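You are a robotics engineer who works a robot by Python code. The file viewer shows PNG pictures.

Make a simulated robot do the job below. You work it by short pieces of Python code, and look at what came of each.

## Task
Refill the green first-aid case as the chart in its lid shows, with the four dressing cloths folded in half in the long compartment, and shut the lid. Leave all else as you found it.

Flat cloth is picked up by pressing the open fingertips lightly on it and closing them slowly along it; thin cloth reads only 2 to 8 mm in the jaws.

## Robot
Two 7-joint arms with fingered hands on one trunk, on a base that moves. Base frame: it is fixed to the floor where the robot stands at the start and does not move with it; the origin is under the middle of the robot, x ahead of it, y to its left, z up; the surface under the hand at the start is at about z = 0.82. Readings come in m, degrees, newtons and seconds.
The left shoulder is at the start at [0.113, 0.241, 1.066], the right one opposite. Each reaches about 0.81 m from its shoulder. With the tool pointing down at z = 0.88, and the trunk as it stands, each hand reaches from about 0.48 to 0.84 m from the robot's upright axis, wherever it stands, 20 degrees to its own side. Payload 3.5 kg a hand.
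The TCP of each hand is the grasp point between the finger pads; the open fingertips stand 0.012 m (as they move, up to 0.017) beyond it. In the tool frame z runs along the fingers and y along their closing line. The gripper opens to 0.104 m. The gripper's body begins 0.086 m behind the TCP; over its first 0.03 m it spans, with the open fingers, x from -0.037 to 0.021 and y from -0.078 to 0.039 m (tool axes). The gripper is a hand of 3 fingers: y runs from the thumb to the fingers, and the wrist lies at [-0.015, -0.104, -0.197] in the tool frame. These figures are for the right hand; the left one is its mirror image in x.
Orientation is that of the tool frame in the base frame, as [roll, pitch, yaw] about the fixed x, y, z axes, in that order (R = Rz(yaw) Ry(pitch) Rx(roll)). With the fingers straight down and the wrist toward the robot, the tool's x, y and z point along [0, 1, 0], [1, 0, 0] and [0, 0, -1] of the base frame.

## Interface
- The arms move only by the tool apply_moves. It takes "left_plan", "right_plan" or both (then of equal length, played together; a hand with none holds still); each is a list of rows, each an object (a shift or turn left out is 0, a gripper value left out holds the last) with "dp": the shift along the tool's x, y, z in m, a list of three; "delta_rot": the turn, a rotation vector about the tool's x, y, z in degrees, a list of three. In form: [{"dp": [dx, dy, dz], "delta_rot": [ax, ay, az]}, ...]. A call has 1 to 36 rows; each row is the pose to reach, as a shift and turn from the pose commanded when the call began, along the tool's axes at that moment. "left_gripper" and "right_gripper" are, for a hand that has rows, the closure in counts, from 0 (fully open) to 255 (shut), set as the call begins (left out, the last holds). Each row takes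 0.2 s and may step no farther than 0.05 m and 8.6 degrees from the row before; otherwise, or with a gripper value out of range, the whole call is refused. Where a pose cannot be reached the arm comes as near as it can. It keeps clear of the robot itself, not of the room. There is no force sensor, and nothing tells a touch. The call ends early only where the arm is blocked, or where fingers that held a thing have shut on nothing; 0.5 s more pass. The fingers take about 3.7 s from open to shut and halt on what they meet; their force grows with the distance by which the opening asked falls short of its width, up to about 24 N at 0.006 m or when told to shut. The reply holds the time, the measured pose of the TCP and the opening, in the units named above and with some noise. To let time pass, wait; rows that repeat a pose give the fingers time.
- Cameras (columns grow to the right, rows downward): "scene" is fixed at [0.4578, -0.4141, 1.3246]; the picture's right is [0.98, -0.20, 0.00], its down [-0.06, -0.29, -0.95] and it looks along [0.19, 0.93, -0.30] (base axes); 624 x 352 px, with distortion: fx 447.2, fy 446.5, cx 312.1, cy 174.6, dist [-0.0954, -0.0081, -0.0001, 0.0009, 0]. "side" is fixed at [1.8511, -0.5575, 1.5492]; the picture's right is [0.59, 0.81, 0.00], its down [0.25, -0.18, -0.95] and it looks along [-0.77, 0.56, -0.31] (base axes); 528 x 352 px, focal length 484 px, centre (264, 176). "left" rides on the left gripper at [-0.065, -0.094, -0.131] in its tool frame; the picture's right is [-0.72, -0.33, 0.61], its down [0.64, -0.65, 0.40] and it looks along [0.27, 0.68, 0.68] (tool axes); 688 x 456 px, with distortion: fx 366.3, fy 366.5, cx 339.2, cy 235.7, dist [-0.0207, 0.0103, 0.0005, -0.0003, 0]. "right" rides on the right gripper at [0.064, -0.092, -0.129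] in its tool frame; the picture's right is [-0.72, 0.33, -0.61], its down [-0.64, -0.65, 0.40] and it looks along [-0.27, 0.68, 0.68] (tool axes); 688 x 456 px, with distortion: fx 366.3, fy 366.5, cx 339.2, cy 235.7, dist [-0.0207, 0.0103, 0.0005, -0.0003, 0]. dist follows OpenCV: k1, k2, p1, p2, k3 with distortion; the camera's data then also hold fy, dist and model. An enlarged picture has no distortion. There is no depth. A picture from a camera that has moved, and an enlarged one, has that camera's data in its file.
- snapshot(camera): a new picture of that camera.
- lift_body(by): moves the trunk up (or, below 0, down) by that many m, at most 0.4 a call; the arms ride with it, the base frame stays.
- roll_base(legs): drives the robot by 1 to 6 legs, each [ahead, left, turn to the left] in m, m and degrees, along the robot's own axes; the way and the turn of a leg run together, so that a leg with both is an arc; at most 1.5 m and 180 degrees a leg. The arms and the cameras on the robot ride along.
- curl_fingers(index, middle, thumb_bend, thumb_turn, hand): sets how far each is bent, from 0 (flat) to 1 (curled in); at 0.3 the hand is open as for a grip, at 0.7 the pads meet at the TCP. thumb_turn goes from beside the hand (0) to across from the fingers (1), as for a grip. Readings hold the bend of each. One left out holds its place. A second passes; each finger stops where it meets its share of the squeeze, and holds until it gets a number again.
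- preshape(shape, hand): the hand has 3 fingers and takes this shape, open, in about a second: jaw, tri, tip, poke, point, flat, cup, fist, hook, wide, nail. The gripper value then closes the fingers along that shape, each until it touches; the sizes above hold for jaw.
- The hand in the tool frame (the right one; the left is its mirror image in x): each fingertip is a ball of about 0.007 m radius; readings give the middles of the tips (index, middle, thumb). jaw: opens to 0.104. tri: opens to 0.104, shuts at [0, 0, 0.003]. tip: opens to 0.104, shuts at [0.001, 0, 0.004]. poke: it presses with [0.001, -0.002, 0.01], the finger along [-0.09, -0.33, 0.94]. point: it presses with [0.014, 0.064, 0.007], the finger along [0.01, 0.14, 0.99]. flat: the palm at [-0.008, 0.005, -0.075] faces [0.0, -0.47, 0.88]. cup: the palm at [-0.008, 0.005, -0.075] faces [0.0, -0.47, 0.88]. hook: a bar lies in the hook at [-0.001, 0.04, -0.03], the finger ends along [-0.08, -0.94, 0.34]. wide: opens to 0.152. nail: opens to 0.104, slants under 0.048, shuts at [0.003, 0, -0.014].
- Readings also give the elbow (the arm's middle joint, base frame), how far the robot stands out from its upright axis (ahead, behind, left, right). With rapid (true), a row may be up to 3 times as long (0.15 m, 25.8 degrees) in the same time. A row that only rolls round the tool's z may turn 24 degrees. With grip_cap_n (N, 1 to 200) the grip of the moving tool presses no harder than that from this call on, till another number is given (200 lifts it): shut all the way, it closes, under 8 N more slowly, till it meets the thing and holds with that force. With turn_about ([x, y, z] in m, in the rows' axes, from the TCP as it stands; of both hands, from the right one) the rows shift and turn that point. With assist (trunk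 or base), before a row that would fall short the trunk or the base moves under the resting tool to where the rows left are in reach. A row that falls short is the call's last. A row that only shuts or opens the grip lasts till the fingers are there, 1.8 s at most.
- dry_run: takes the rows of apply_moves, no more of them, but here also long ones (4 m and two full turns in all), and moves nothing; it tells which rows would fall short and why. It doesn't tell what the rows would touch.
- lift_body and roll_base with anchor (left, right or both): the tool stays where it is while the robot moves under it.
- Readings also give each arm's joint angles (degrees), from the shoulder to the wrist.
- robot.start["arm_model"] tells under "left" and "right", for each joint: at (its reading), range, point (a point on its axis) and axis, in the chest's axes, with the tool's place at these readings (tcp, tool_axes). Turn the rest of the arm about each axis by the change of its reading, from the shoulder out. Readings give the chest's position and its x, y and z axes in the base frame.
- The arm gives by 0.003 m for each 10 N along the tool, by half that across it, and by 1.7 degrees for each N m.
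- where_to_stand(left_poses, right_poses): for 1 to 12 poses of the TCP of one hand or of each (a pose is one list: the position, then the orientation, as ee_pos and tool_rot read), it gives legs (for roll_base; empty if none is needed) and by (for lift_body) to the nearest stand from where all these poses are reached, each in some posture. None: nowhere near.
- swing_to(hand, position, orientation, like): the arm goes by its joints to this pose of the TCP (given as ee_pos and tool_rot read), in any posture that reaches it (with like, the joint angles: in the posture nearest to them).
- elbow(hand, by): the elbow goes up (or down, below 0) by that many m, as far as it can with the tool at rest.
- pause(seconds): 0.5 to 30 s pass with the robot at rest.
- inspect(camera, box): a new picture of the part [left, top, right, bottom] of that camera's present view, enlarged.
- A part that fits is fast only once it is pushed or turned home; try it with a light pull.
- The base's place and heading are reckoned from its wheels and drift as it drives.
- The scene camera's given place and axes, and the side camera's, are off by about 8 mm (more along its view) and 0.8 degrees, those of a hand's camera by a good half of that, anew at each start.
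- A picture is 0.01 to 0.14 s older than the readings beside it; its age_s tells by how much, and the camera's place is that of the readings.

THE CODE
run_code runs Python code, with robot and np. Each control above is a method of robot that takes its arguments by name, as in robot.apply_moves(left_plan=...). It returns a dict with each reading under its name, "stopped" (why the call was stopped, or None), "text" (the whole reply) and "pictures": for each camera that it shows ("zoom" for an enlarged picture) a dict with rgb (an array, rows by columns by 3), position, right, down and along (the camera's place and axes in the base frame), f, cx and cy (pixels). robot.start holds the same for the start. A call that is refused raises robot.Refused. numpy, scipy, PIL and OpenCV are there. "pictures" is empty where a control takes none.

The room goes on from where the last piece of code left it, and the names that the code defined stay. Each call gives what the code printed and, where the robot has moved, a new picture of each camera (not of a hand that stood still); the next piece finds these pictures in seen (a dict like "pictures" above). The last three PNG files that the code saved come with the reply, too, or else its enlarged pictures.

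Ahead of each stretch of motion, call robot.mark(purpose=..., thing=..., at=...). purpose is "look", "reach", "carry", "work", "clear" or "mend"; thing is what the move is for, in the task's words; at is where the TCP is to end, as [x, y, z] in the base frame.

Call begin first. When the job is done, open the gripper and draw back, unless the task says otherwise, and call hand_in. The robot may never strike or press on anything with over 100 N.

Request:
begin()

```text
The code runs in /workdir/runs/start0.
time: 0.0
left_ee_pos: [0.308, 0.4279, 1.1312]
left_tool_rot: [-180.0, 0.0, 90.0]
left_grip_width: 0.1035
left_shape: jaw
left_bend: [0.3, 0.3, 0.3, 0.97]
left_fingertips: [[-0.0062, 0.0582, 0.003], [0.0111, 0.0595, 0.0038], [0.0003, -0.0596, 0.0018]]
left_joint angles: [78.2, 122.7, -15.8, 119.2, 122.0, -87.3, 16.4]
left_elbow: [-0.014, 0.498, 1.161]
right_ee_pos: [0.4029, 0.0753, 1.1609]
right_tool_rot: [-179.8, 0.0, 90.0]
right_grip_width: 0.1035
right_shape: jaw
right_bend: [0.3, 0.3, 0.3, 0.97]
right_fingertips: [[0.0049, 0.0572, 0.0032], [-0.0106, 0.0589, 0.0043], [0.0006, -0.0594, 0.0015]]
right_joint angles: [152.9, -0.1, -79.0, 87.5, -79.3, 101.3, -90.2]
right_elbow: [0.312, -0.212, 1.293]
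trunk travel left (down, up): [-0.165, 0.589]
robot x, y, heading: [0.0004, 0.0013, -0.1]
stands out: [0.48, 0.24, 0.57, 0.3]
chest position: [0.0936, -0.0, 1.0713]
chest axes: [[0.9656, 0.0, -0.26], [0.0, 1.0, 0.0], [0.26, 0.0, 0.9656]]
at 0 s; pictures: scene, right, left, side
```

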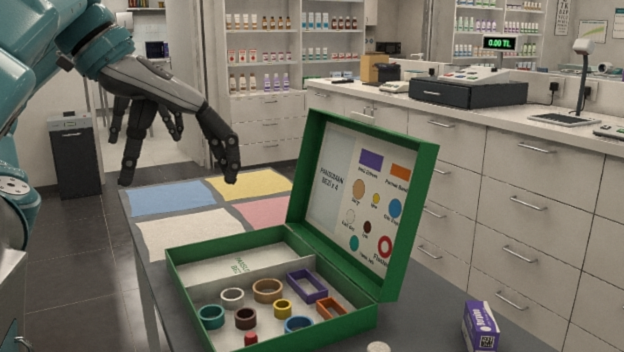

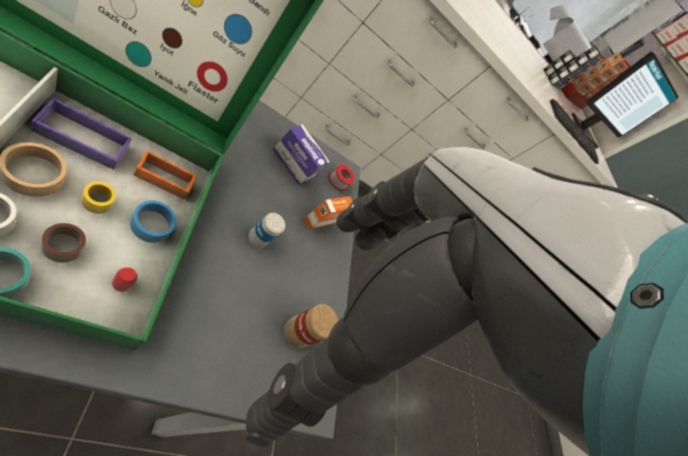

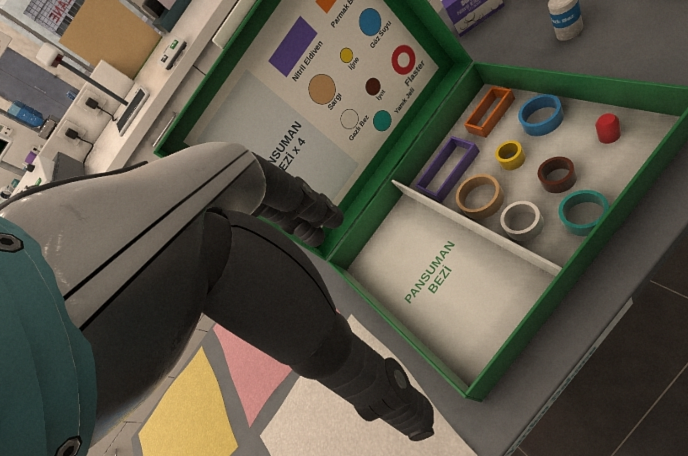

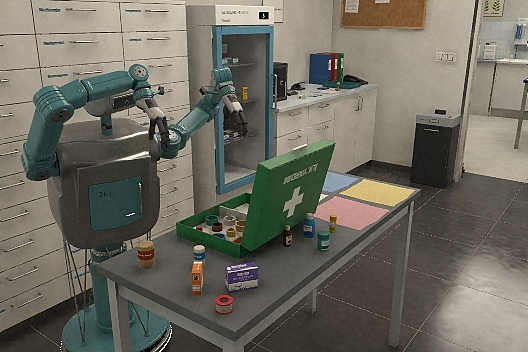

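```python
import numpy as np, cv2
from PIL import Image
print(robot.start.keys())
for k,v in robot.start['pictures'].items():
    print(k,{a:(b if a!='rgb' else b.shape) for a,b in v.items()})
print(robot.start['arm_model'])
r=robot.inspect(camera='side',box=[120,200,290,330]); Image.fromarray(r['pictures']['zoom']['rgb']).save('a.png')
print({a:(b if a!='rgb' else b.shape) for a,b in r['pictures']['zoom'].items()})
r=robot.inspect(camera='side',box=[250,160,430,280]); Image.fromarray(r['pictures']['zoom']['rgb']).save('b.png')
r=robot.inspect(camera='scene',box=[280,100,450,300]); Image.fromarray(r['pictures']['zoom']['rgb']).save('c.png')
```

```text
dict_keys(['stopped', 'text', 'time', 'left_ee_pos', 'left_tool_rot', 'left_grip_width', 'left_shape', 'left_bend', 'left_fingertips', 'left_joint angles', 'left_elbow', 'right_ee_pos', 'right_tool_rot', 'right_grip_width', 'right_shape', 'right_bend', 'right_fingertips', 'right_joint angles', 'right_elbow', 'trunk travel left (down, up)', 'robot x, y, heading', 'stands out', 'chest position', 'chest axes', 'pictures', 'arm_model'])
scene {'position': array([ 0.4578, -0.4141,  1.3246]), 'right': array([ 0.9791, -0.2032,  0.    ]), 'down': array([-0.0609, -0.2935, -0.954 ]), 'along': array([ 0.1939,  0.9341, -0.2997]), 'f': 447.2, 'cx': 312.1, 'cy': 174.6, 'fy': 446.5, 'dist': array([-0.0954, -0.0081, -0.0001,  0.0009,  0.    ]), 'model': 'radial', 'age_s': 0.034, 'rgb': (352, 624, 3)}
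right {'position': array([0.3105, 0.1396, 1.2899]), 'right': array([ 0.3258, -0.7208,  0.6118]), 'down': array([-0.6555, -0.6385, -0.4032]), 'along': array([ 0.6813, -0.2697, -0.6806]), 'f': 366.3, 'cx': 339.2, 'cy': 235.7, 'fy': 366.5, 'dist': array([-0.0207,  0.0103,  0.0005, -0.0003,  0.    ]), 'model': 'radial', 'age_s': 0.037, 'rgb': (456, 688, 3)}
left {'position': array([0.214 , 0.3639, 1.263 ]), 'right': array([-0.3266, -0.7182, -0.6144]), 'down': array([-0.6509,  0.6422, -0.4047]), 'along': array([ 0.6853,  0.2678, -0.6772]), 'f': 366.3, 'cx': 339.2, 'cy': 235.7, 'fy': 366.5, 'dist': array([-0.0207,  0.0103,  0.0005, -0.0003,  0.    ]), 'model': 'radial', 'age_s': 0.03, 'rgb': (456, 688, 3)}
side {'position': array([ 1.8511, -0.5575,  1.5492]), 'right': array([0.5903, 0.8072, 0.    ]), 'down': array([ 0.2507, -0.1833, -0.9505]), 'along': array([-0.7673,  0.5611, -0.3106]), 'f': 483.6, 'cx': 264.0, 'cy': 176.0, 'age_s': 0.024, 'rgb': (352, 528, 3)}
{'left': {'at': [78.22, 122.72, -15.77, 119.24, 122.03, -87.34, 16.44], 'range': [[-66.0, 170.0], [-23.0, 147.0], [-147.0, 147.0], [2.0, 144.0], [-164.0, 164.0], [-115.0, 115.0], [-172.0, 172.0]], 'point': [[0.02, 0.1735, 0.0], [0.02, 0.2405, 0.0], [-0.0279, 0.3166, 0.01], [-0.1275, 0.4985, 0.059], [-0.0792, 0.4964, 0.1391], [0.0392, 0.4429, 0.2769], [0.0826, 0.4429, 0.2431]], 'axis': [[0.0, -1.0, 0.0], [0.2042, 0.0, 0.9789], [0.5291, -0.8414, -0.1103], [0.7372, 0.5201, -0.4313], [-0.6252, 0.2829, -0.7274], [-0.1736, -0.9591, -0.2237], [-0.7891, -0.0005, 0.6143]], 'slides': [False, False, False, False, False, False, False], 'tcp': [0.1914, 0.4279, 0.1136], 'tool_axes': [[-0.0003, 1.0, 0.0004], [0.9655, 0.0001, 0.2605], [0.2605, 0.0005, -0.9655]]}, 'right': {'at': [152.85, -0.1, -78.95, 87.54, -79.28, 101.28, -90.16], 'range':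 [[-66.0, 170.0], [-23.0, 147.0], [-147.0, 147.0], [2.0, 144.0], [-164.0, 164.0], [-115.0, 115.0], [-172.0, 172.0]], 'point': [[0.02, -0.1735, 0.0], [0.02, -0.2405, 0.0], [0.0613, -0.2404, 0.0805], [0.1527, -0.2118, 0.2708], [0.1525, -0.1256, 0.3073], [0.1238, 0.0601, 0.3308], [0.1671, 0.0601, 0.2968]], 'axis': [[0.0, -1.0, 0.0], [0.8898, 0.0, -0.4563], [0.4563, 0.0018, 0.8898], [-0.8732, -0.1917, 0.4482], [-0.1516, 0.9806, 0.1239], [-0.6176, 0.0039, -0.7865], [0.7865, 0.0001, -0.6176]], 'slides': [False, False, False, False, False, False, False], 'tcp': [0.2753, 0.0753, 0.1669], 'tool_axes': [[0.0006, 1.0, 0.0009], [0.9665, -0.0008, 0.2565], [0.2565, 0.0008, -0.9665]]}}
{'position': array([ 1.8511, -0.5575,  1.5492]), 'right': array([0.5903, 0.8072, 0.    ]), 'down': array([ 0.2507, -0.1833, -0.9505]), 'along': array([-0.7673,  0.5611, -0.3106]), 'f': 1309.3, 'cx': 423.8, 'cy': -65.0, 'age_s': 0.024, 'rgb': (352, 528, 3)}
at 0 s; pictures: a.png, b.png, c.png
```

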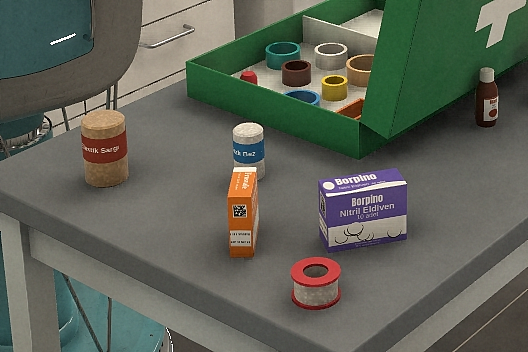

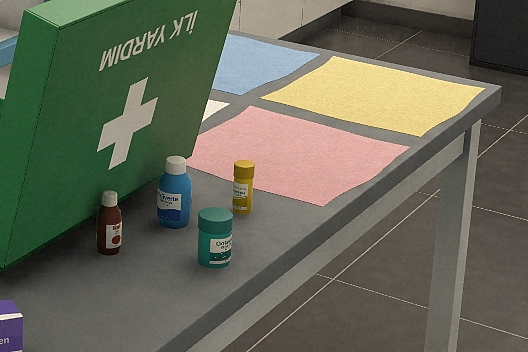

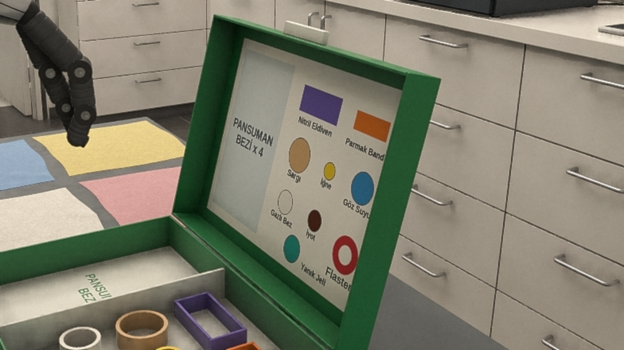

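```python
import numpy as np, cv2, pickle
from PIL import Image, ImageDraw
from scipy.spatial.transform import Rotation as Rot
np.set_printoptions(precision=4,suppress=True,linewidth=160)
def ray(c,u,v):
    fx=c['f']; fy=c.get('fy',fx)
    if 'dist' in c and c['dist'] is not None:
        K=np.array([[fx,0,c['cx']],[0,fy,c['cy']],[0,0,1]])
        x,y=cv2.undistortPointsIter(np.array([[[u,v]]],float),K,np.array(c['dist'],float),None,None,(3,50,1e-9))[0,0]
    else:
        x=(u-c['cx'])/fx; y=(v-c['cy'])/fy
    d=np.array(c['along'])+x*np.array(c['right'])+y*np.array(c['down'])
    return np.array(c['position'],float),d/np.linalg.norm(d)
def onz(c,u,v,z):
    o,d=ray(c,u,v); return o+d*(z-o[2])/d[2]
def proj(c,P):
    P=np.atleast_2d(np.array(P,float))-c['position']
    X=np.stack([P@c['right'],P@c['down'],P@c['along']],1)
    fx=c['f']; fy=c.get('fy',fx)
    x=X[:,0]/X[:,2]; y=X[:,1]/X[:,2]
    if 'dist' in c and c['dist'] is not None:
        k1,k2,p1,p2,k3=c['dist']; r2=x*x+y*y; s=1+k1*r2+k2*r2*r2+k3*r2**3
        x,y=x*s+2*p1*x*y+p2*(r2+2*x*x), y*s+p1*(r2+2*y*y)+2*p2*x*y
    return np.stack([fx*x+c['cx'],fy*y+c['cy']],1)
def tri(obs):
    A=np.zeros((3,3)); b=np.zeros(3); rs=[]
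    for c,u,v in obs:
        o,d=ray(c,u,v); M=np.eye(3)-np.outer(d,d); A+=M; b+=M@o; rs.append((o,M))
    p=np.linalg.solve(A,b)
    return p,[round(float(np.linalg.norm(M@(p-o))),4) for o,M in rs]
Z={}
def zoom(name,cam,box,scale=1):
    r=robot.inspect(camera=cam,box=box); c=r['pictures']['zoom']; Z[name]=c
    im=Image.fromarray(c['rgb'])
    if scale!=1: im=im.resize((int(im.width*scale),int(im.height*scale)),Image.LANCZOS)
    im.save(name+'.png'); return c
S0=robot.start['pictures']
zoom('sc1','scene',[150,210,400,352],2)
zoom('r1','right',[0,40,300,360],2)
zoom('l1','left',[320,40,688,410],2)
for k in ['sc1','r1','l1']: print({a:(b if a!='rgb' else b.shape) for a,b in Z[k].items()})
```

```text
{'position': array([ 0.4578, -0.4141,  1.3246]), 'right': array([ 0.9791, -0.2032,  0.    ]), 'down': array([-0.0609, -0.2935, -0.954 ]), 'along': array([ 0.1939,  0.9341, -0.2997]), 'f': 1058.8, 'cx': 404.1, 'cy': -84.1, 'age_s': 0.034, 'rgb': (350, 624, 3)}
{'position': array([0.3105, 0.1396, 1.2899]), 'right': array([ 0.3258, -0.7208,  0.6118]), 'down': array([-0.6555, -0.6385, -0.4032]), 'along': array([ 0.6813, -0.2697, -0.6806]), 'f': 512.8, 'cx': 511.9, 'cy': 276.9, 'age_s': 0.037, 'rgb': (452, 688, 3)}
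{'position': array([0.214 , 0.3639, 1.263 ]), 'right': array([-0.3266, -0.7182, -0.6144]), 'down': array([-0.6509,  0.6422, -0.4047]), 'along': array([ 0.6853,  0.2678, -0.6772]), 'f': 443.1, 'cx': 245.4, 'cy': 239.4, 'age_s': 0.03, 'rgb': (452, 688, 3)}
at 0 s; pictures: sc1.png, r1.png, l1.png
```

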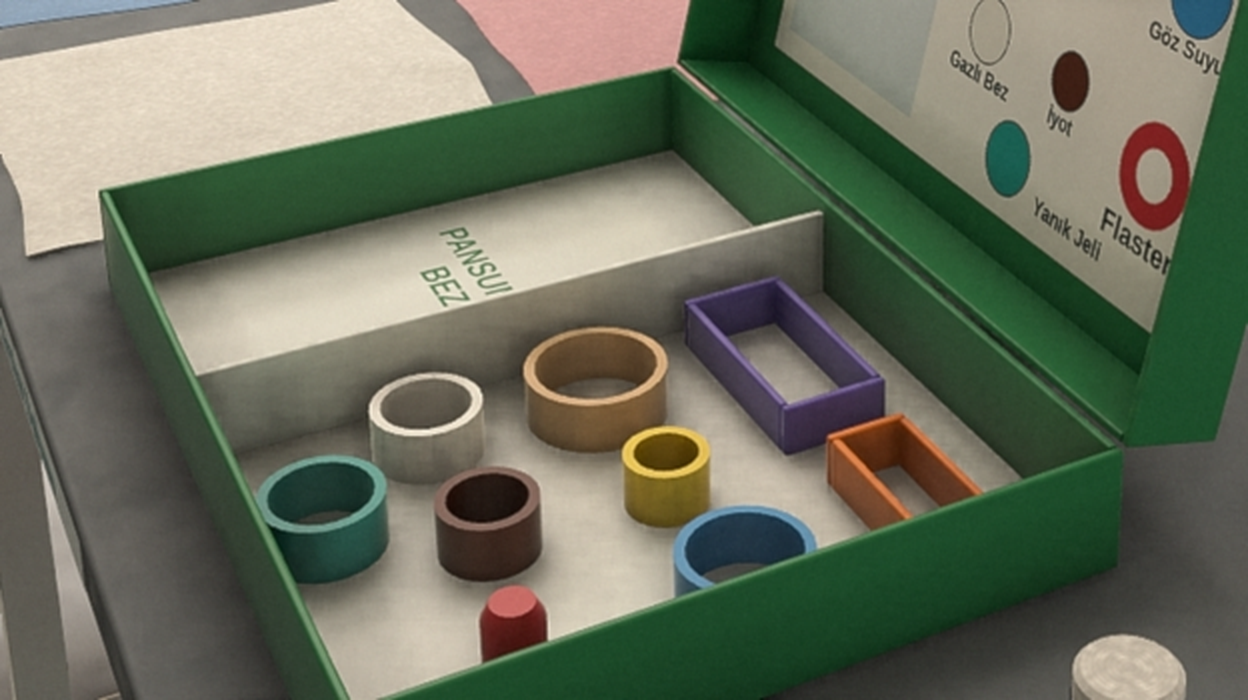

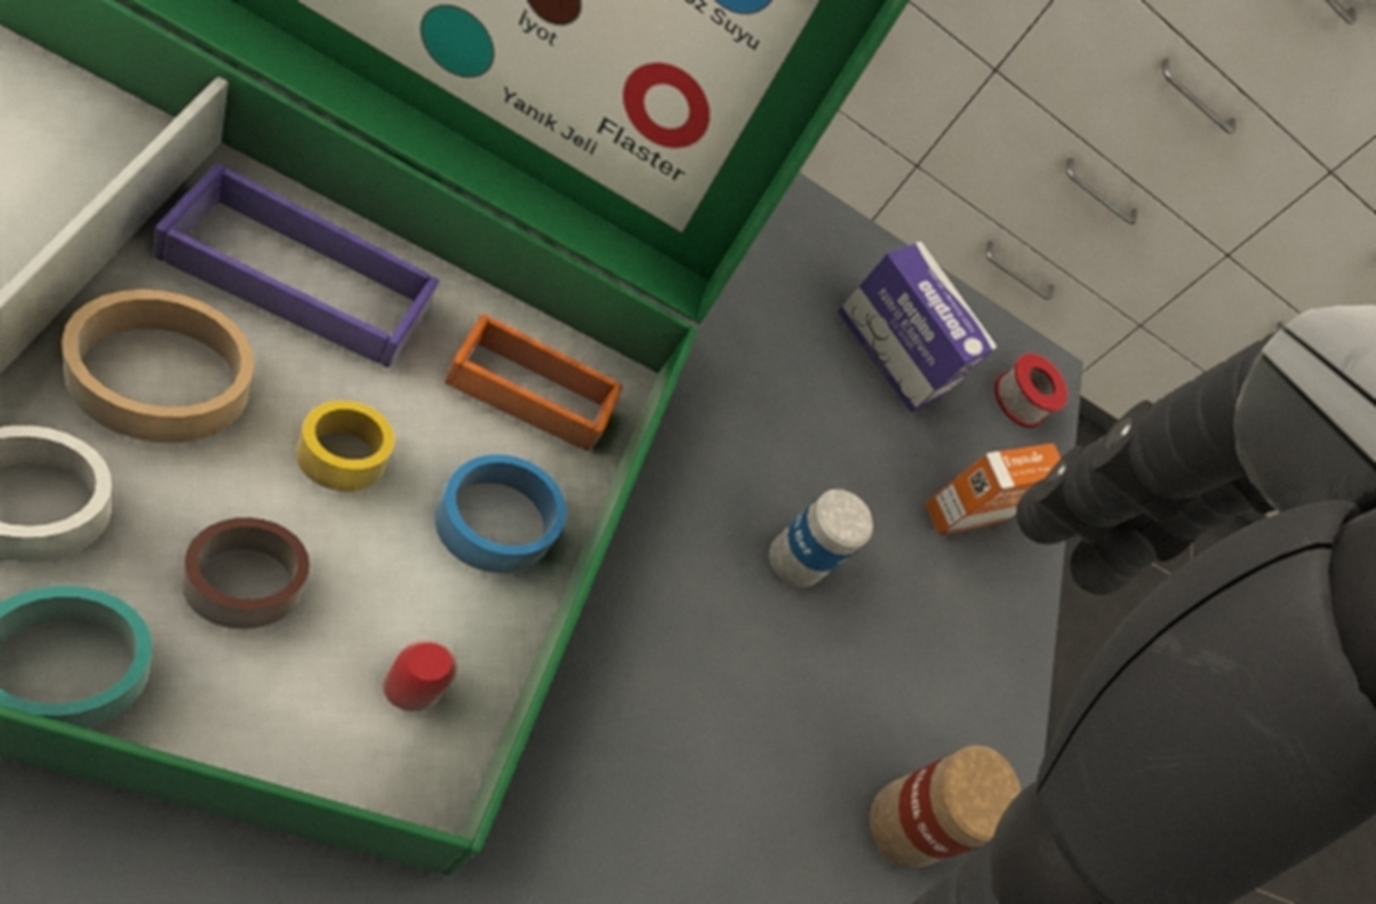

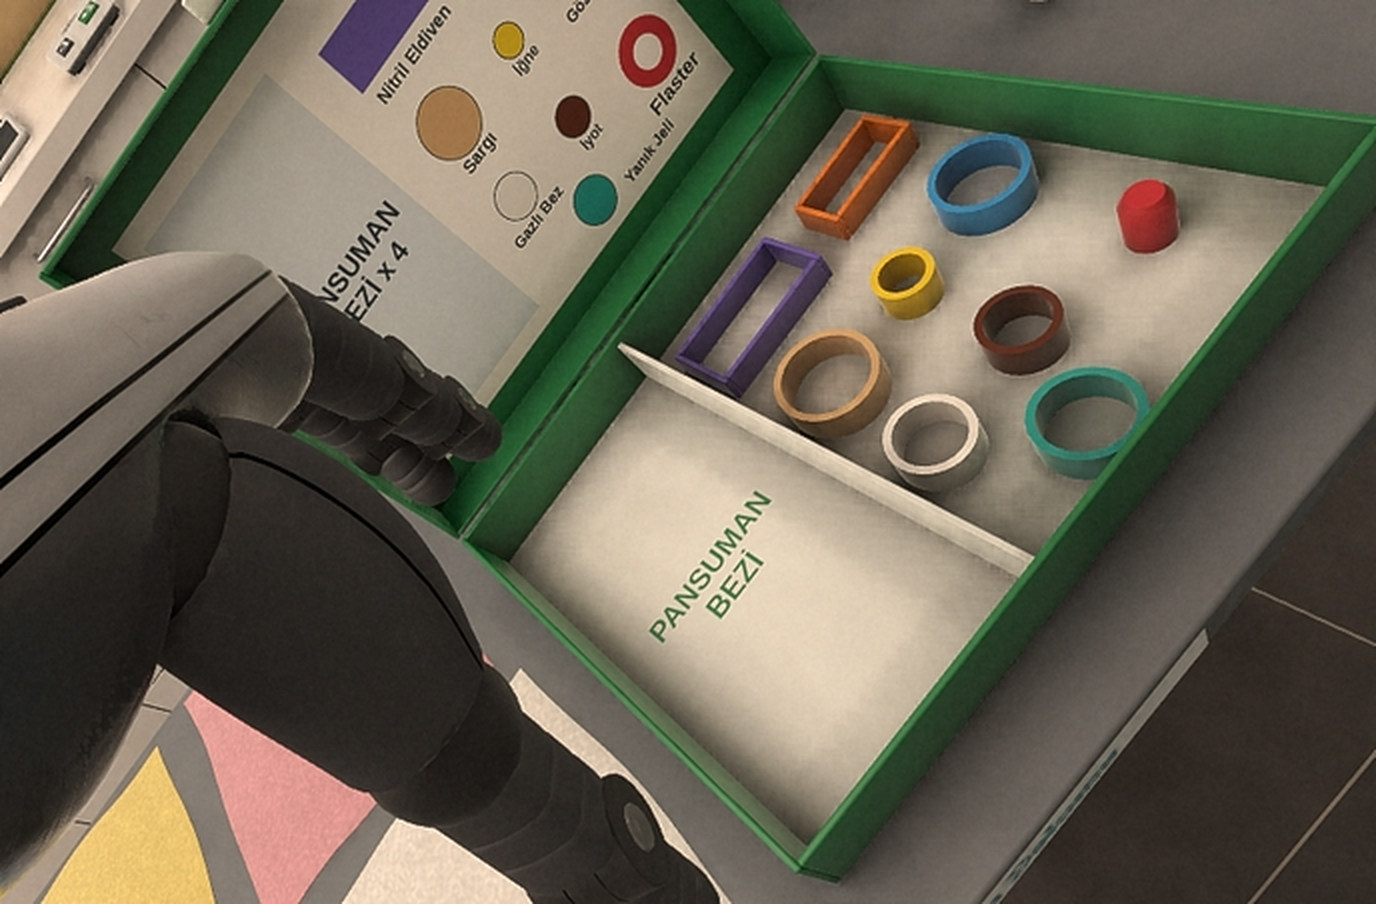

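```python
def P2(name,u,v,s=2): return (Z[name],(u+0.5)/s-0.5,(v+0.5)/s-0.5)
feat={
'peg':[('sc1',513,601),('r1',431,661),('l1',1146,193)],
'yellow':[('sc1',667,451),('r1',348,430),('l1',903,269)],
'brown':[('sc1',488,494),('r1',247,564),('l1',1019,316)],
'tan':[('sc1',596,363),('r1',158,353),('l1',828,376)],
'white':[('sc1',426,403),('l1',931,434)],
'teal':[('sc1',323,493),('r1',62,652),('l1',1088,409)],
'blue':[('sc1',745,545),('r1',504,505),('l1',981,175)],
'divb':[('sc1',822,212),('r1',222,79),('l1',621,344)],
'cBR':[('sc1',1119,448),('r1',695,326),('l1',820,57)],
'cBL':[('sc1',675,68),('l1',462,540)],
'cFL':[('sc1',101,191),('l1',803,870)],
'pur_BL':[('sc1',778,279),('r1',220,166),('l1',675,358)],
'pur_FR':[('sc1',782,407),('r1',389,347),('l1',830,257)],
'or_BL':[('sc1',902,415),('r1',483,314),('l1',796,206)],
}
for k,o in feat.items():
    print(k,*tri([P2(*x) for x in o]))
    if len(o)==3: print('    hands only',*tri([P2(*x) for x in o[1:]]))
zoom('sd1','side',[120,215,280,322],2)
zoom('sd2','side',[265,195,365,262],2)
zoom('sc2','scene',[110,155,310,270],2)
```

```text
peg [0.4767 0.1763 0.8719] [0.0078, 0.0054, 0.0062]
    hands only [0.4817 0.1721 0.8546] [0.0005, 0.0005]
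yellow [0.5386 0.2612 0.8634] [0.0092, 0.0053, 0.0058]
    hands only [0.5425 0.2598 0.8496] [0.0002, 0.0002]
brown [0.4718 0.2462 0.8646] [0.0091, 0.0065, 0.006]
    hands only [0.4761 0.2442 0.8467] [0.0004, 0.0004]
tan [0.5181 0.3244 0.8628] [0.0114, 0.0071, 0.0074]
    hands only [0.524  0.3251 0.8431] [0.0002, 0.0002]
white [0.4523 0.3152 0.8648] [0.007, 0.007]
teal [0.4146 0.2601 0.8645] [0.008, 0.0065, 0.0061]
    hands only [0.4182 0.2586 0.8449] [0.0001, 0.0001]
blue [0.556  0.2008 0.8614] [0.0109, 0.0062, 0.0069]
    hands only [0.561  0.1975 0.8451] [0.0002, 0.0002]
divb [0.6259 0.398  0.8783] [0.0129, 0.0078, 0.0071]
    hands only [0.6335 0.4005 0.8607] [0.0006, 0.0006]
cBR [0.691  0.1981 0.8824] [0.0115, 0.0064, 0.0063]
    hands only [0.6974 0.1953 0.8688] [0.0003, 0.0003]
cBL [0.5846 0.5539 0.8869] [0.0095, 0.0095]
cFL [0.3183 0.4692 0.8936] [0.0067, 0.0067]
pur_BL [0.6031 0.3781 0.8598] [0.0118, 0.0084, 0.0069]
    hands only [0.6137 0.3811 0.8381] [0.0009, 0.0009]
pur_FR [0.5833 0.2791 0.8616] [0.0129, 0.0062, 0.0081]
    hands only [0.5871 0.2779 0.8463] [0.0008, 0.0008]
or_BL [0.6297 0.2683 0.8603] [0.0109, 0.0067, 0.0056]
    hands only [0.6348 0.2671 0.8465] [0.0009, 0.0009]
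at 0 s; pictures: sd1.png, sd2.png, sc2.png
```

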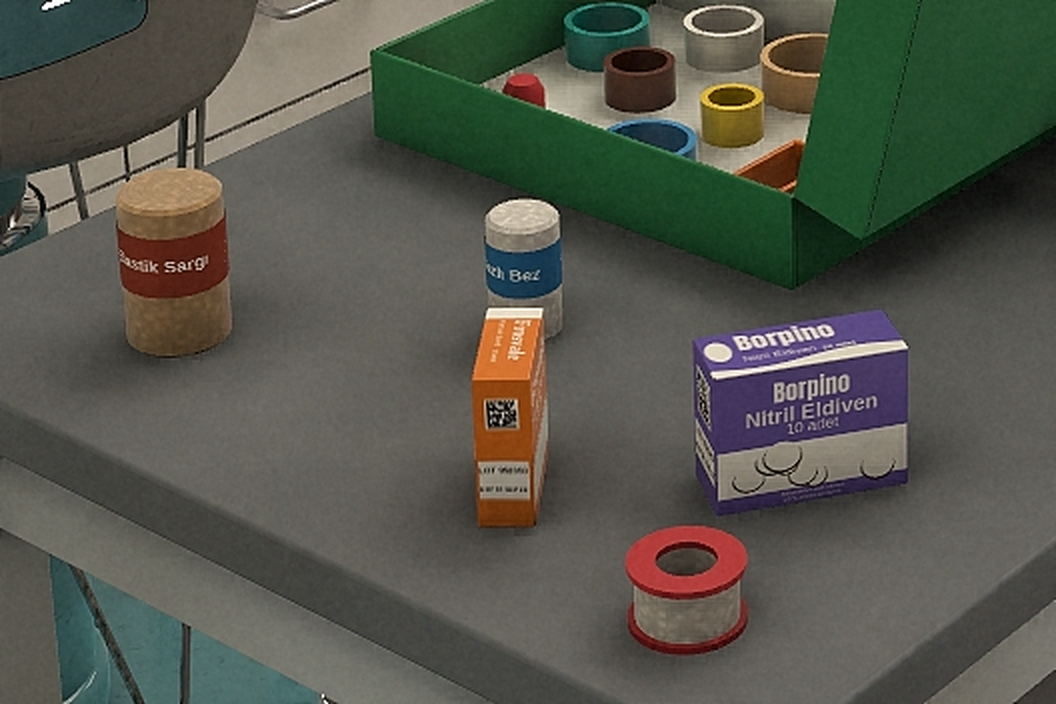

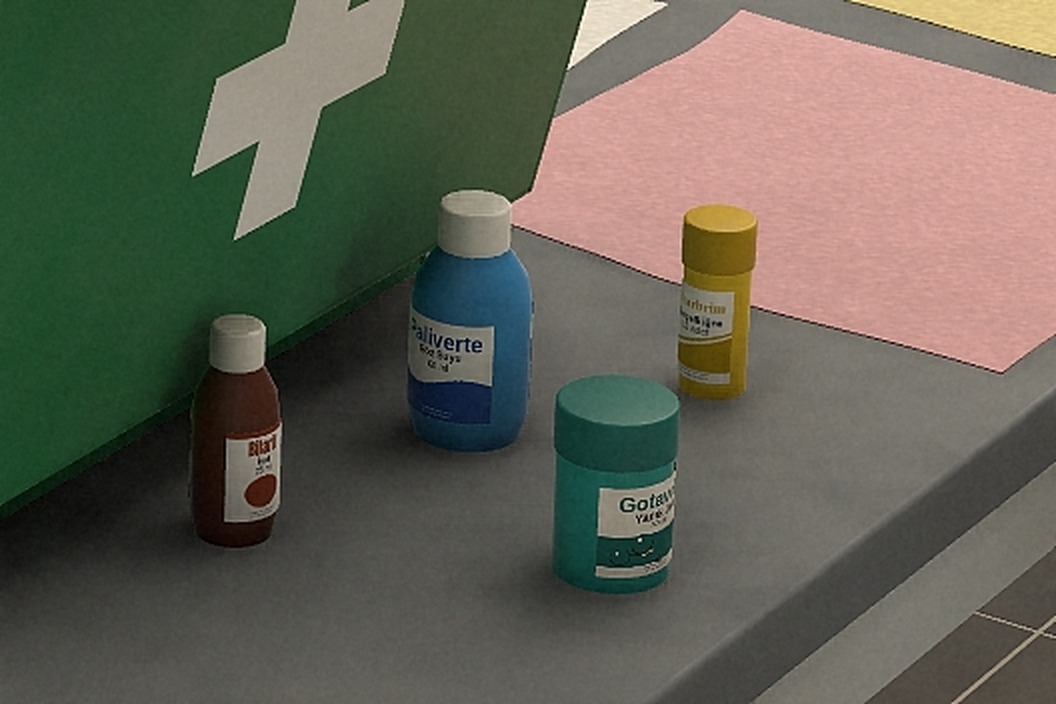

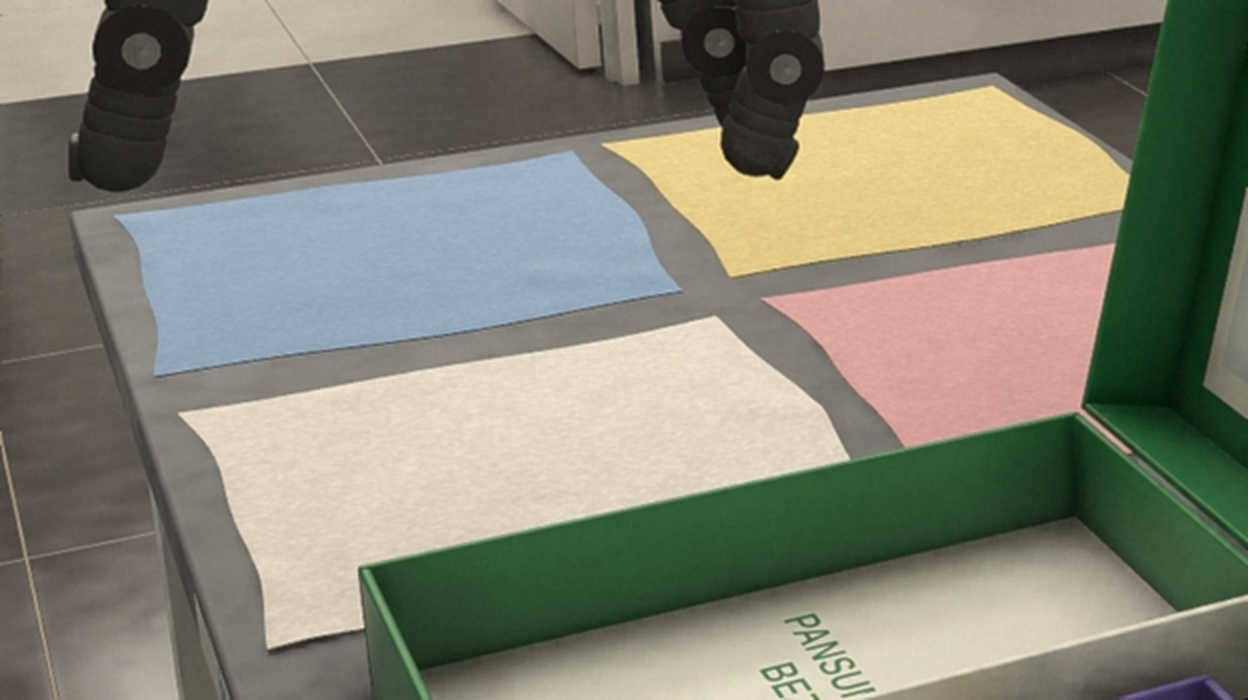

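```python
zoom('r2','right',[230,110,380,250],2)
zoom('sd3','side',[230,125,430,258],2)
zoom('sd4','side',[80,230,280,352],2)
```

```text
at 0 s; pictures: r2.png, sd3.png, sd4.png
```

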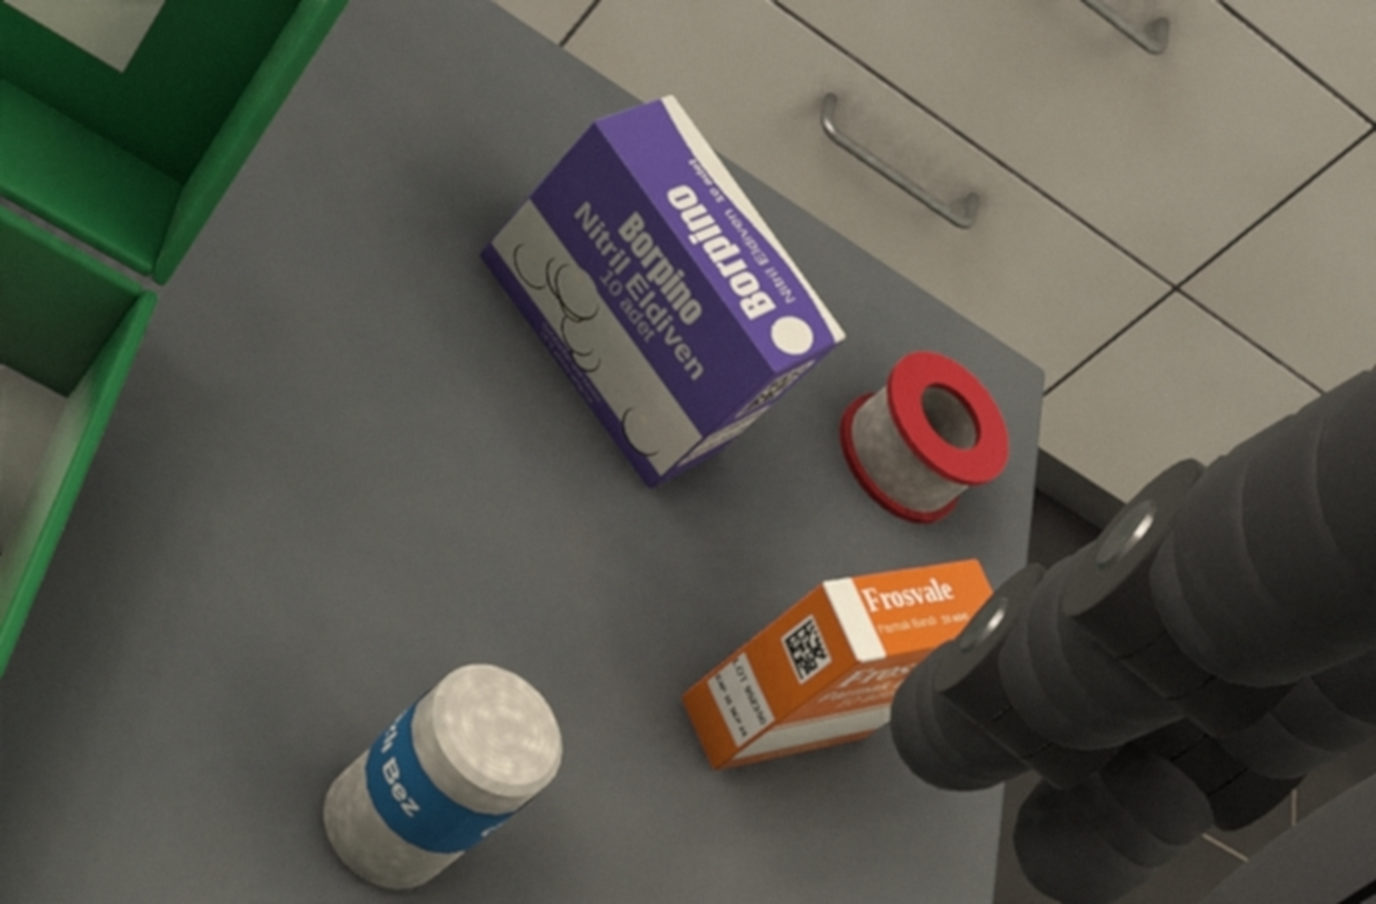

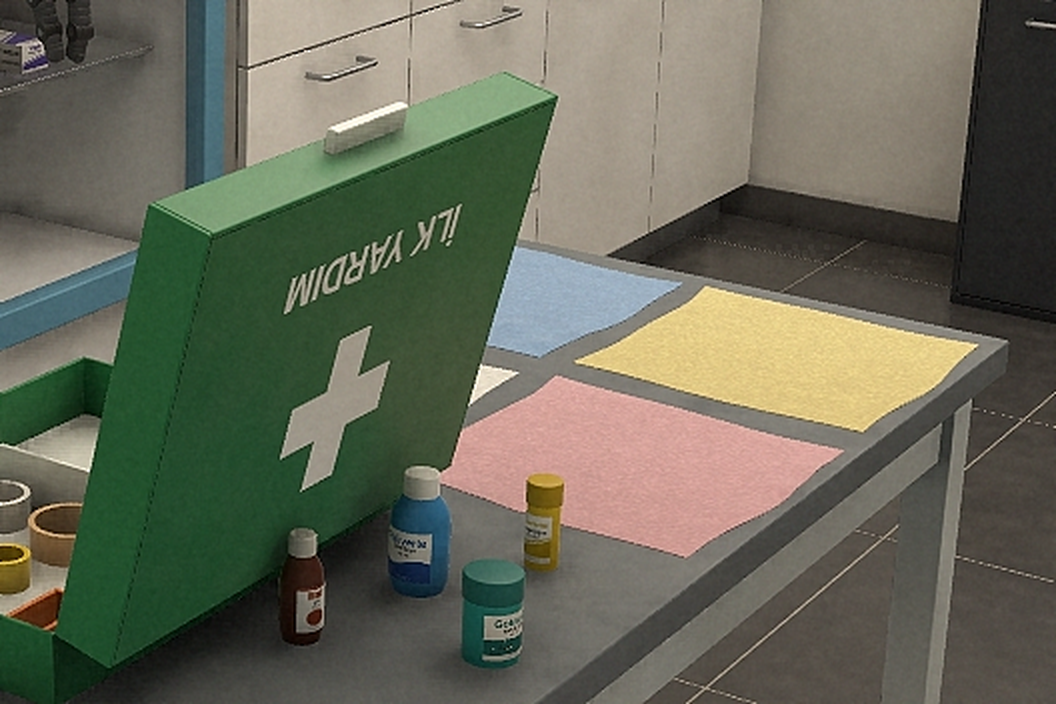

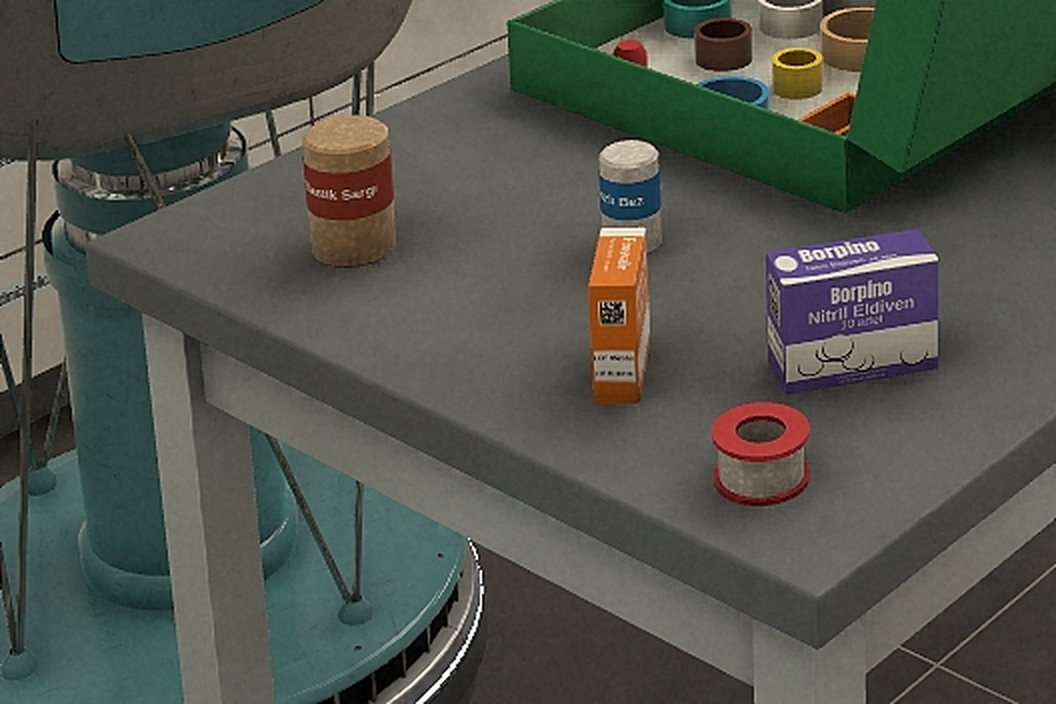

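```python
zoom('sc3','scene',[280,95,460,200],2)
zoom('l2','left',[100,290,500,456],2)
zoom('r3','right',[120,280,380,456],2)
```

```text
at 0 s; pictures: sc3.png, l2.png, r3.png
```

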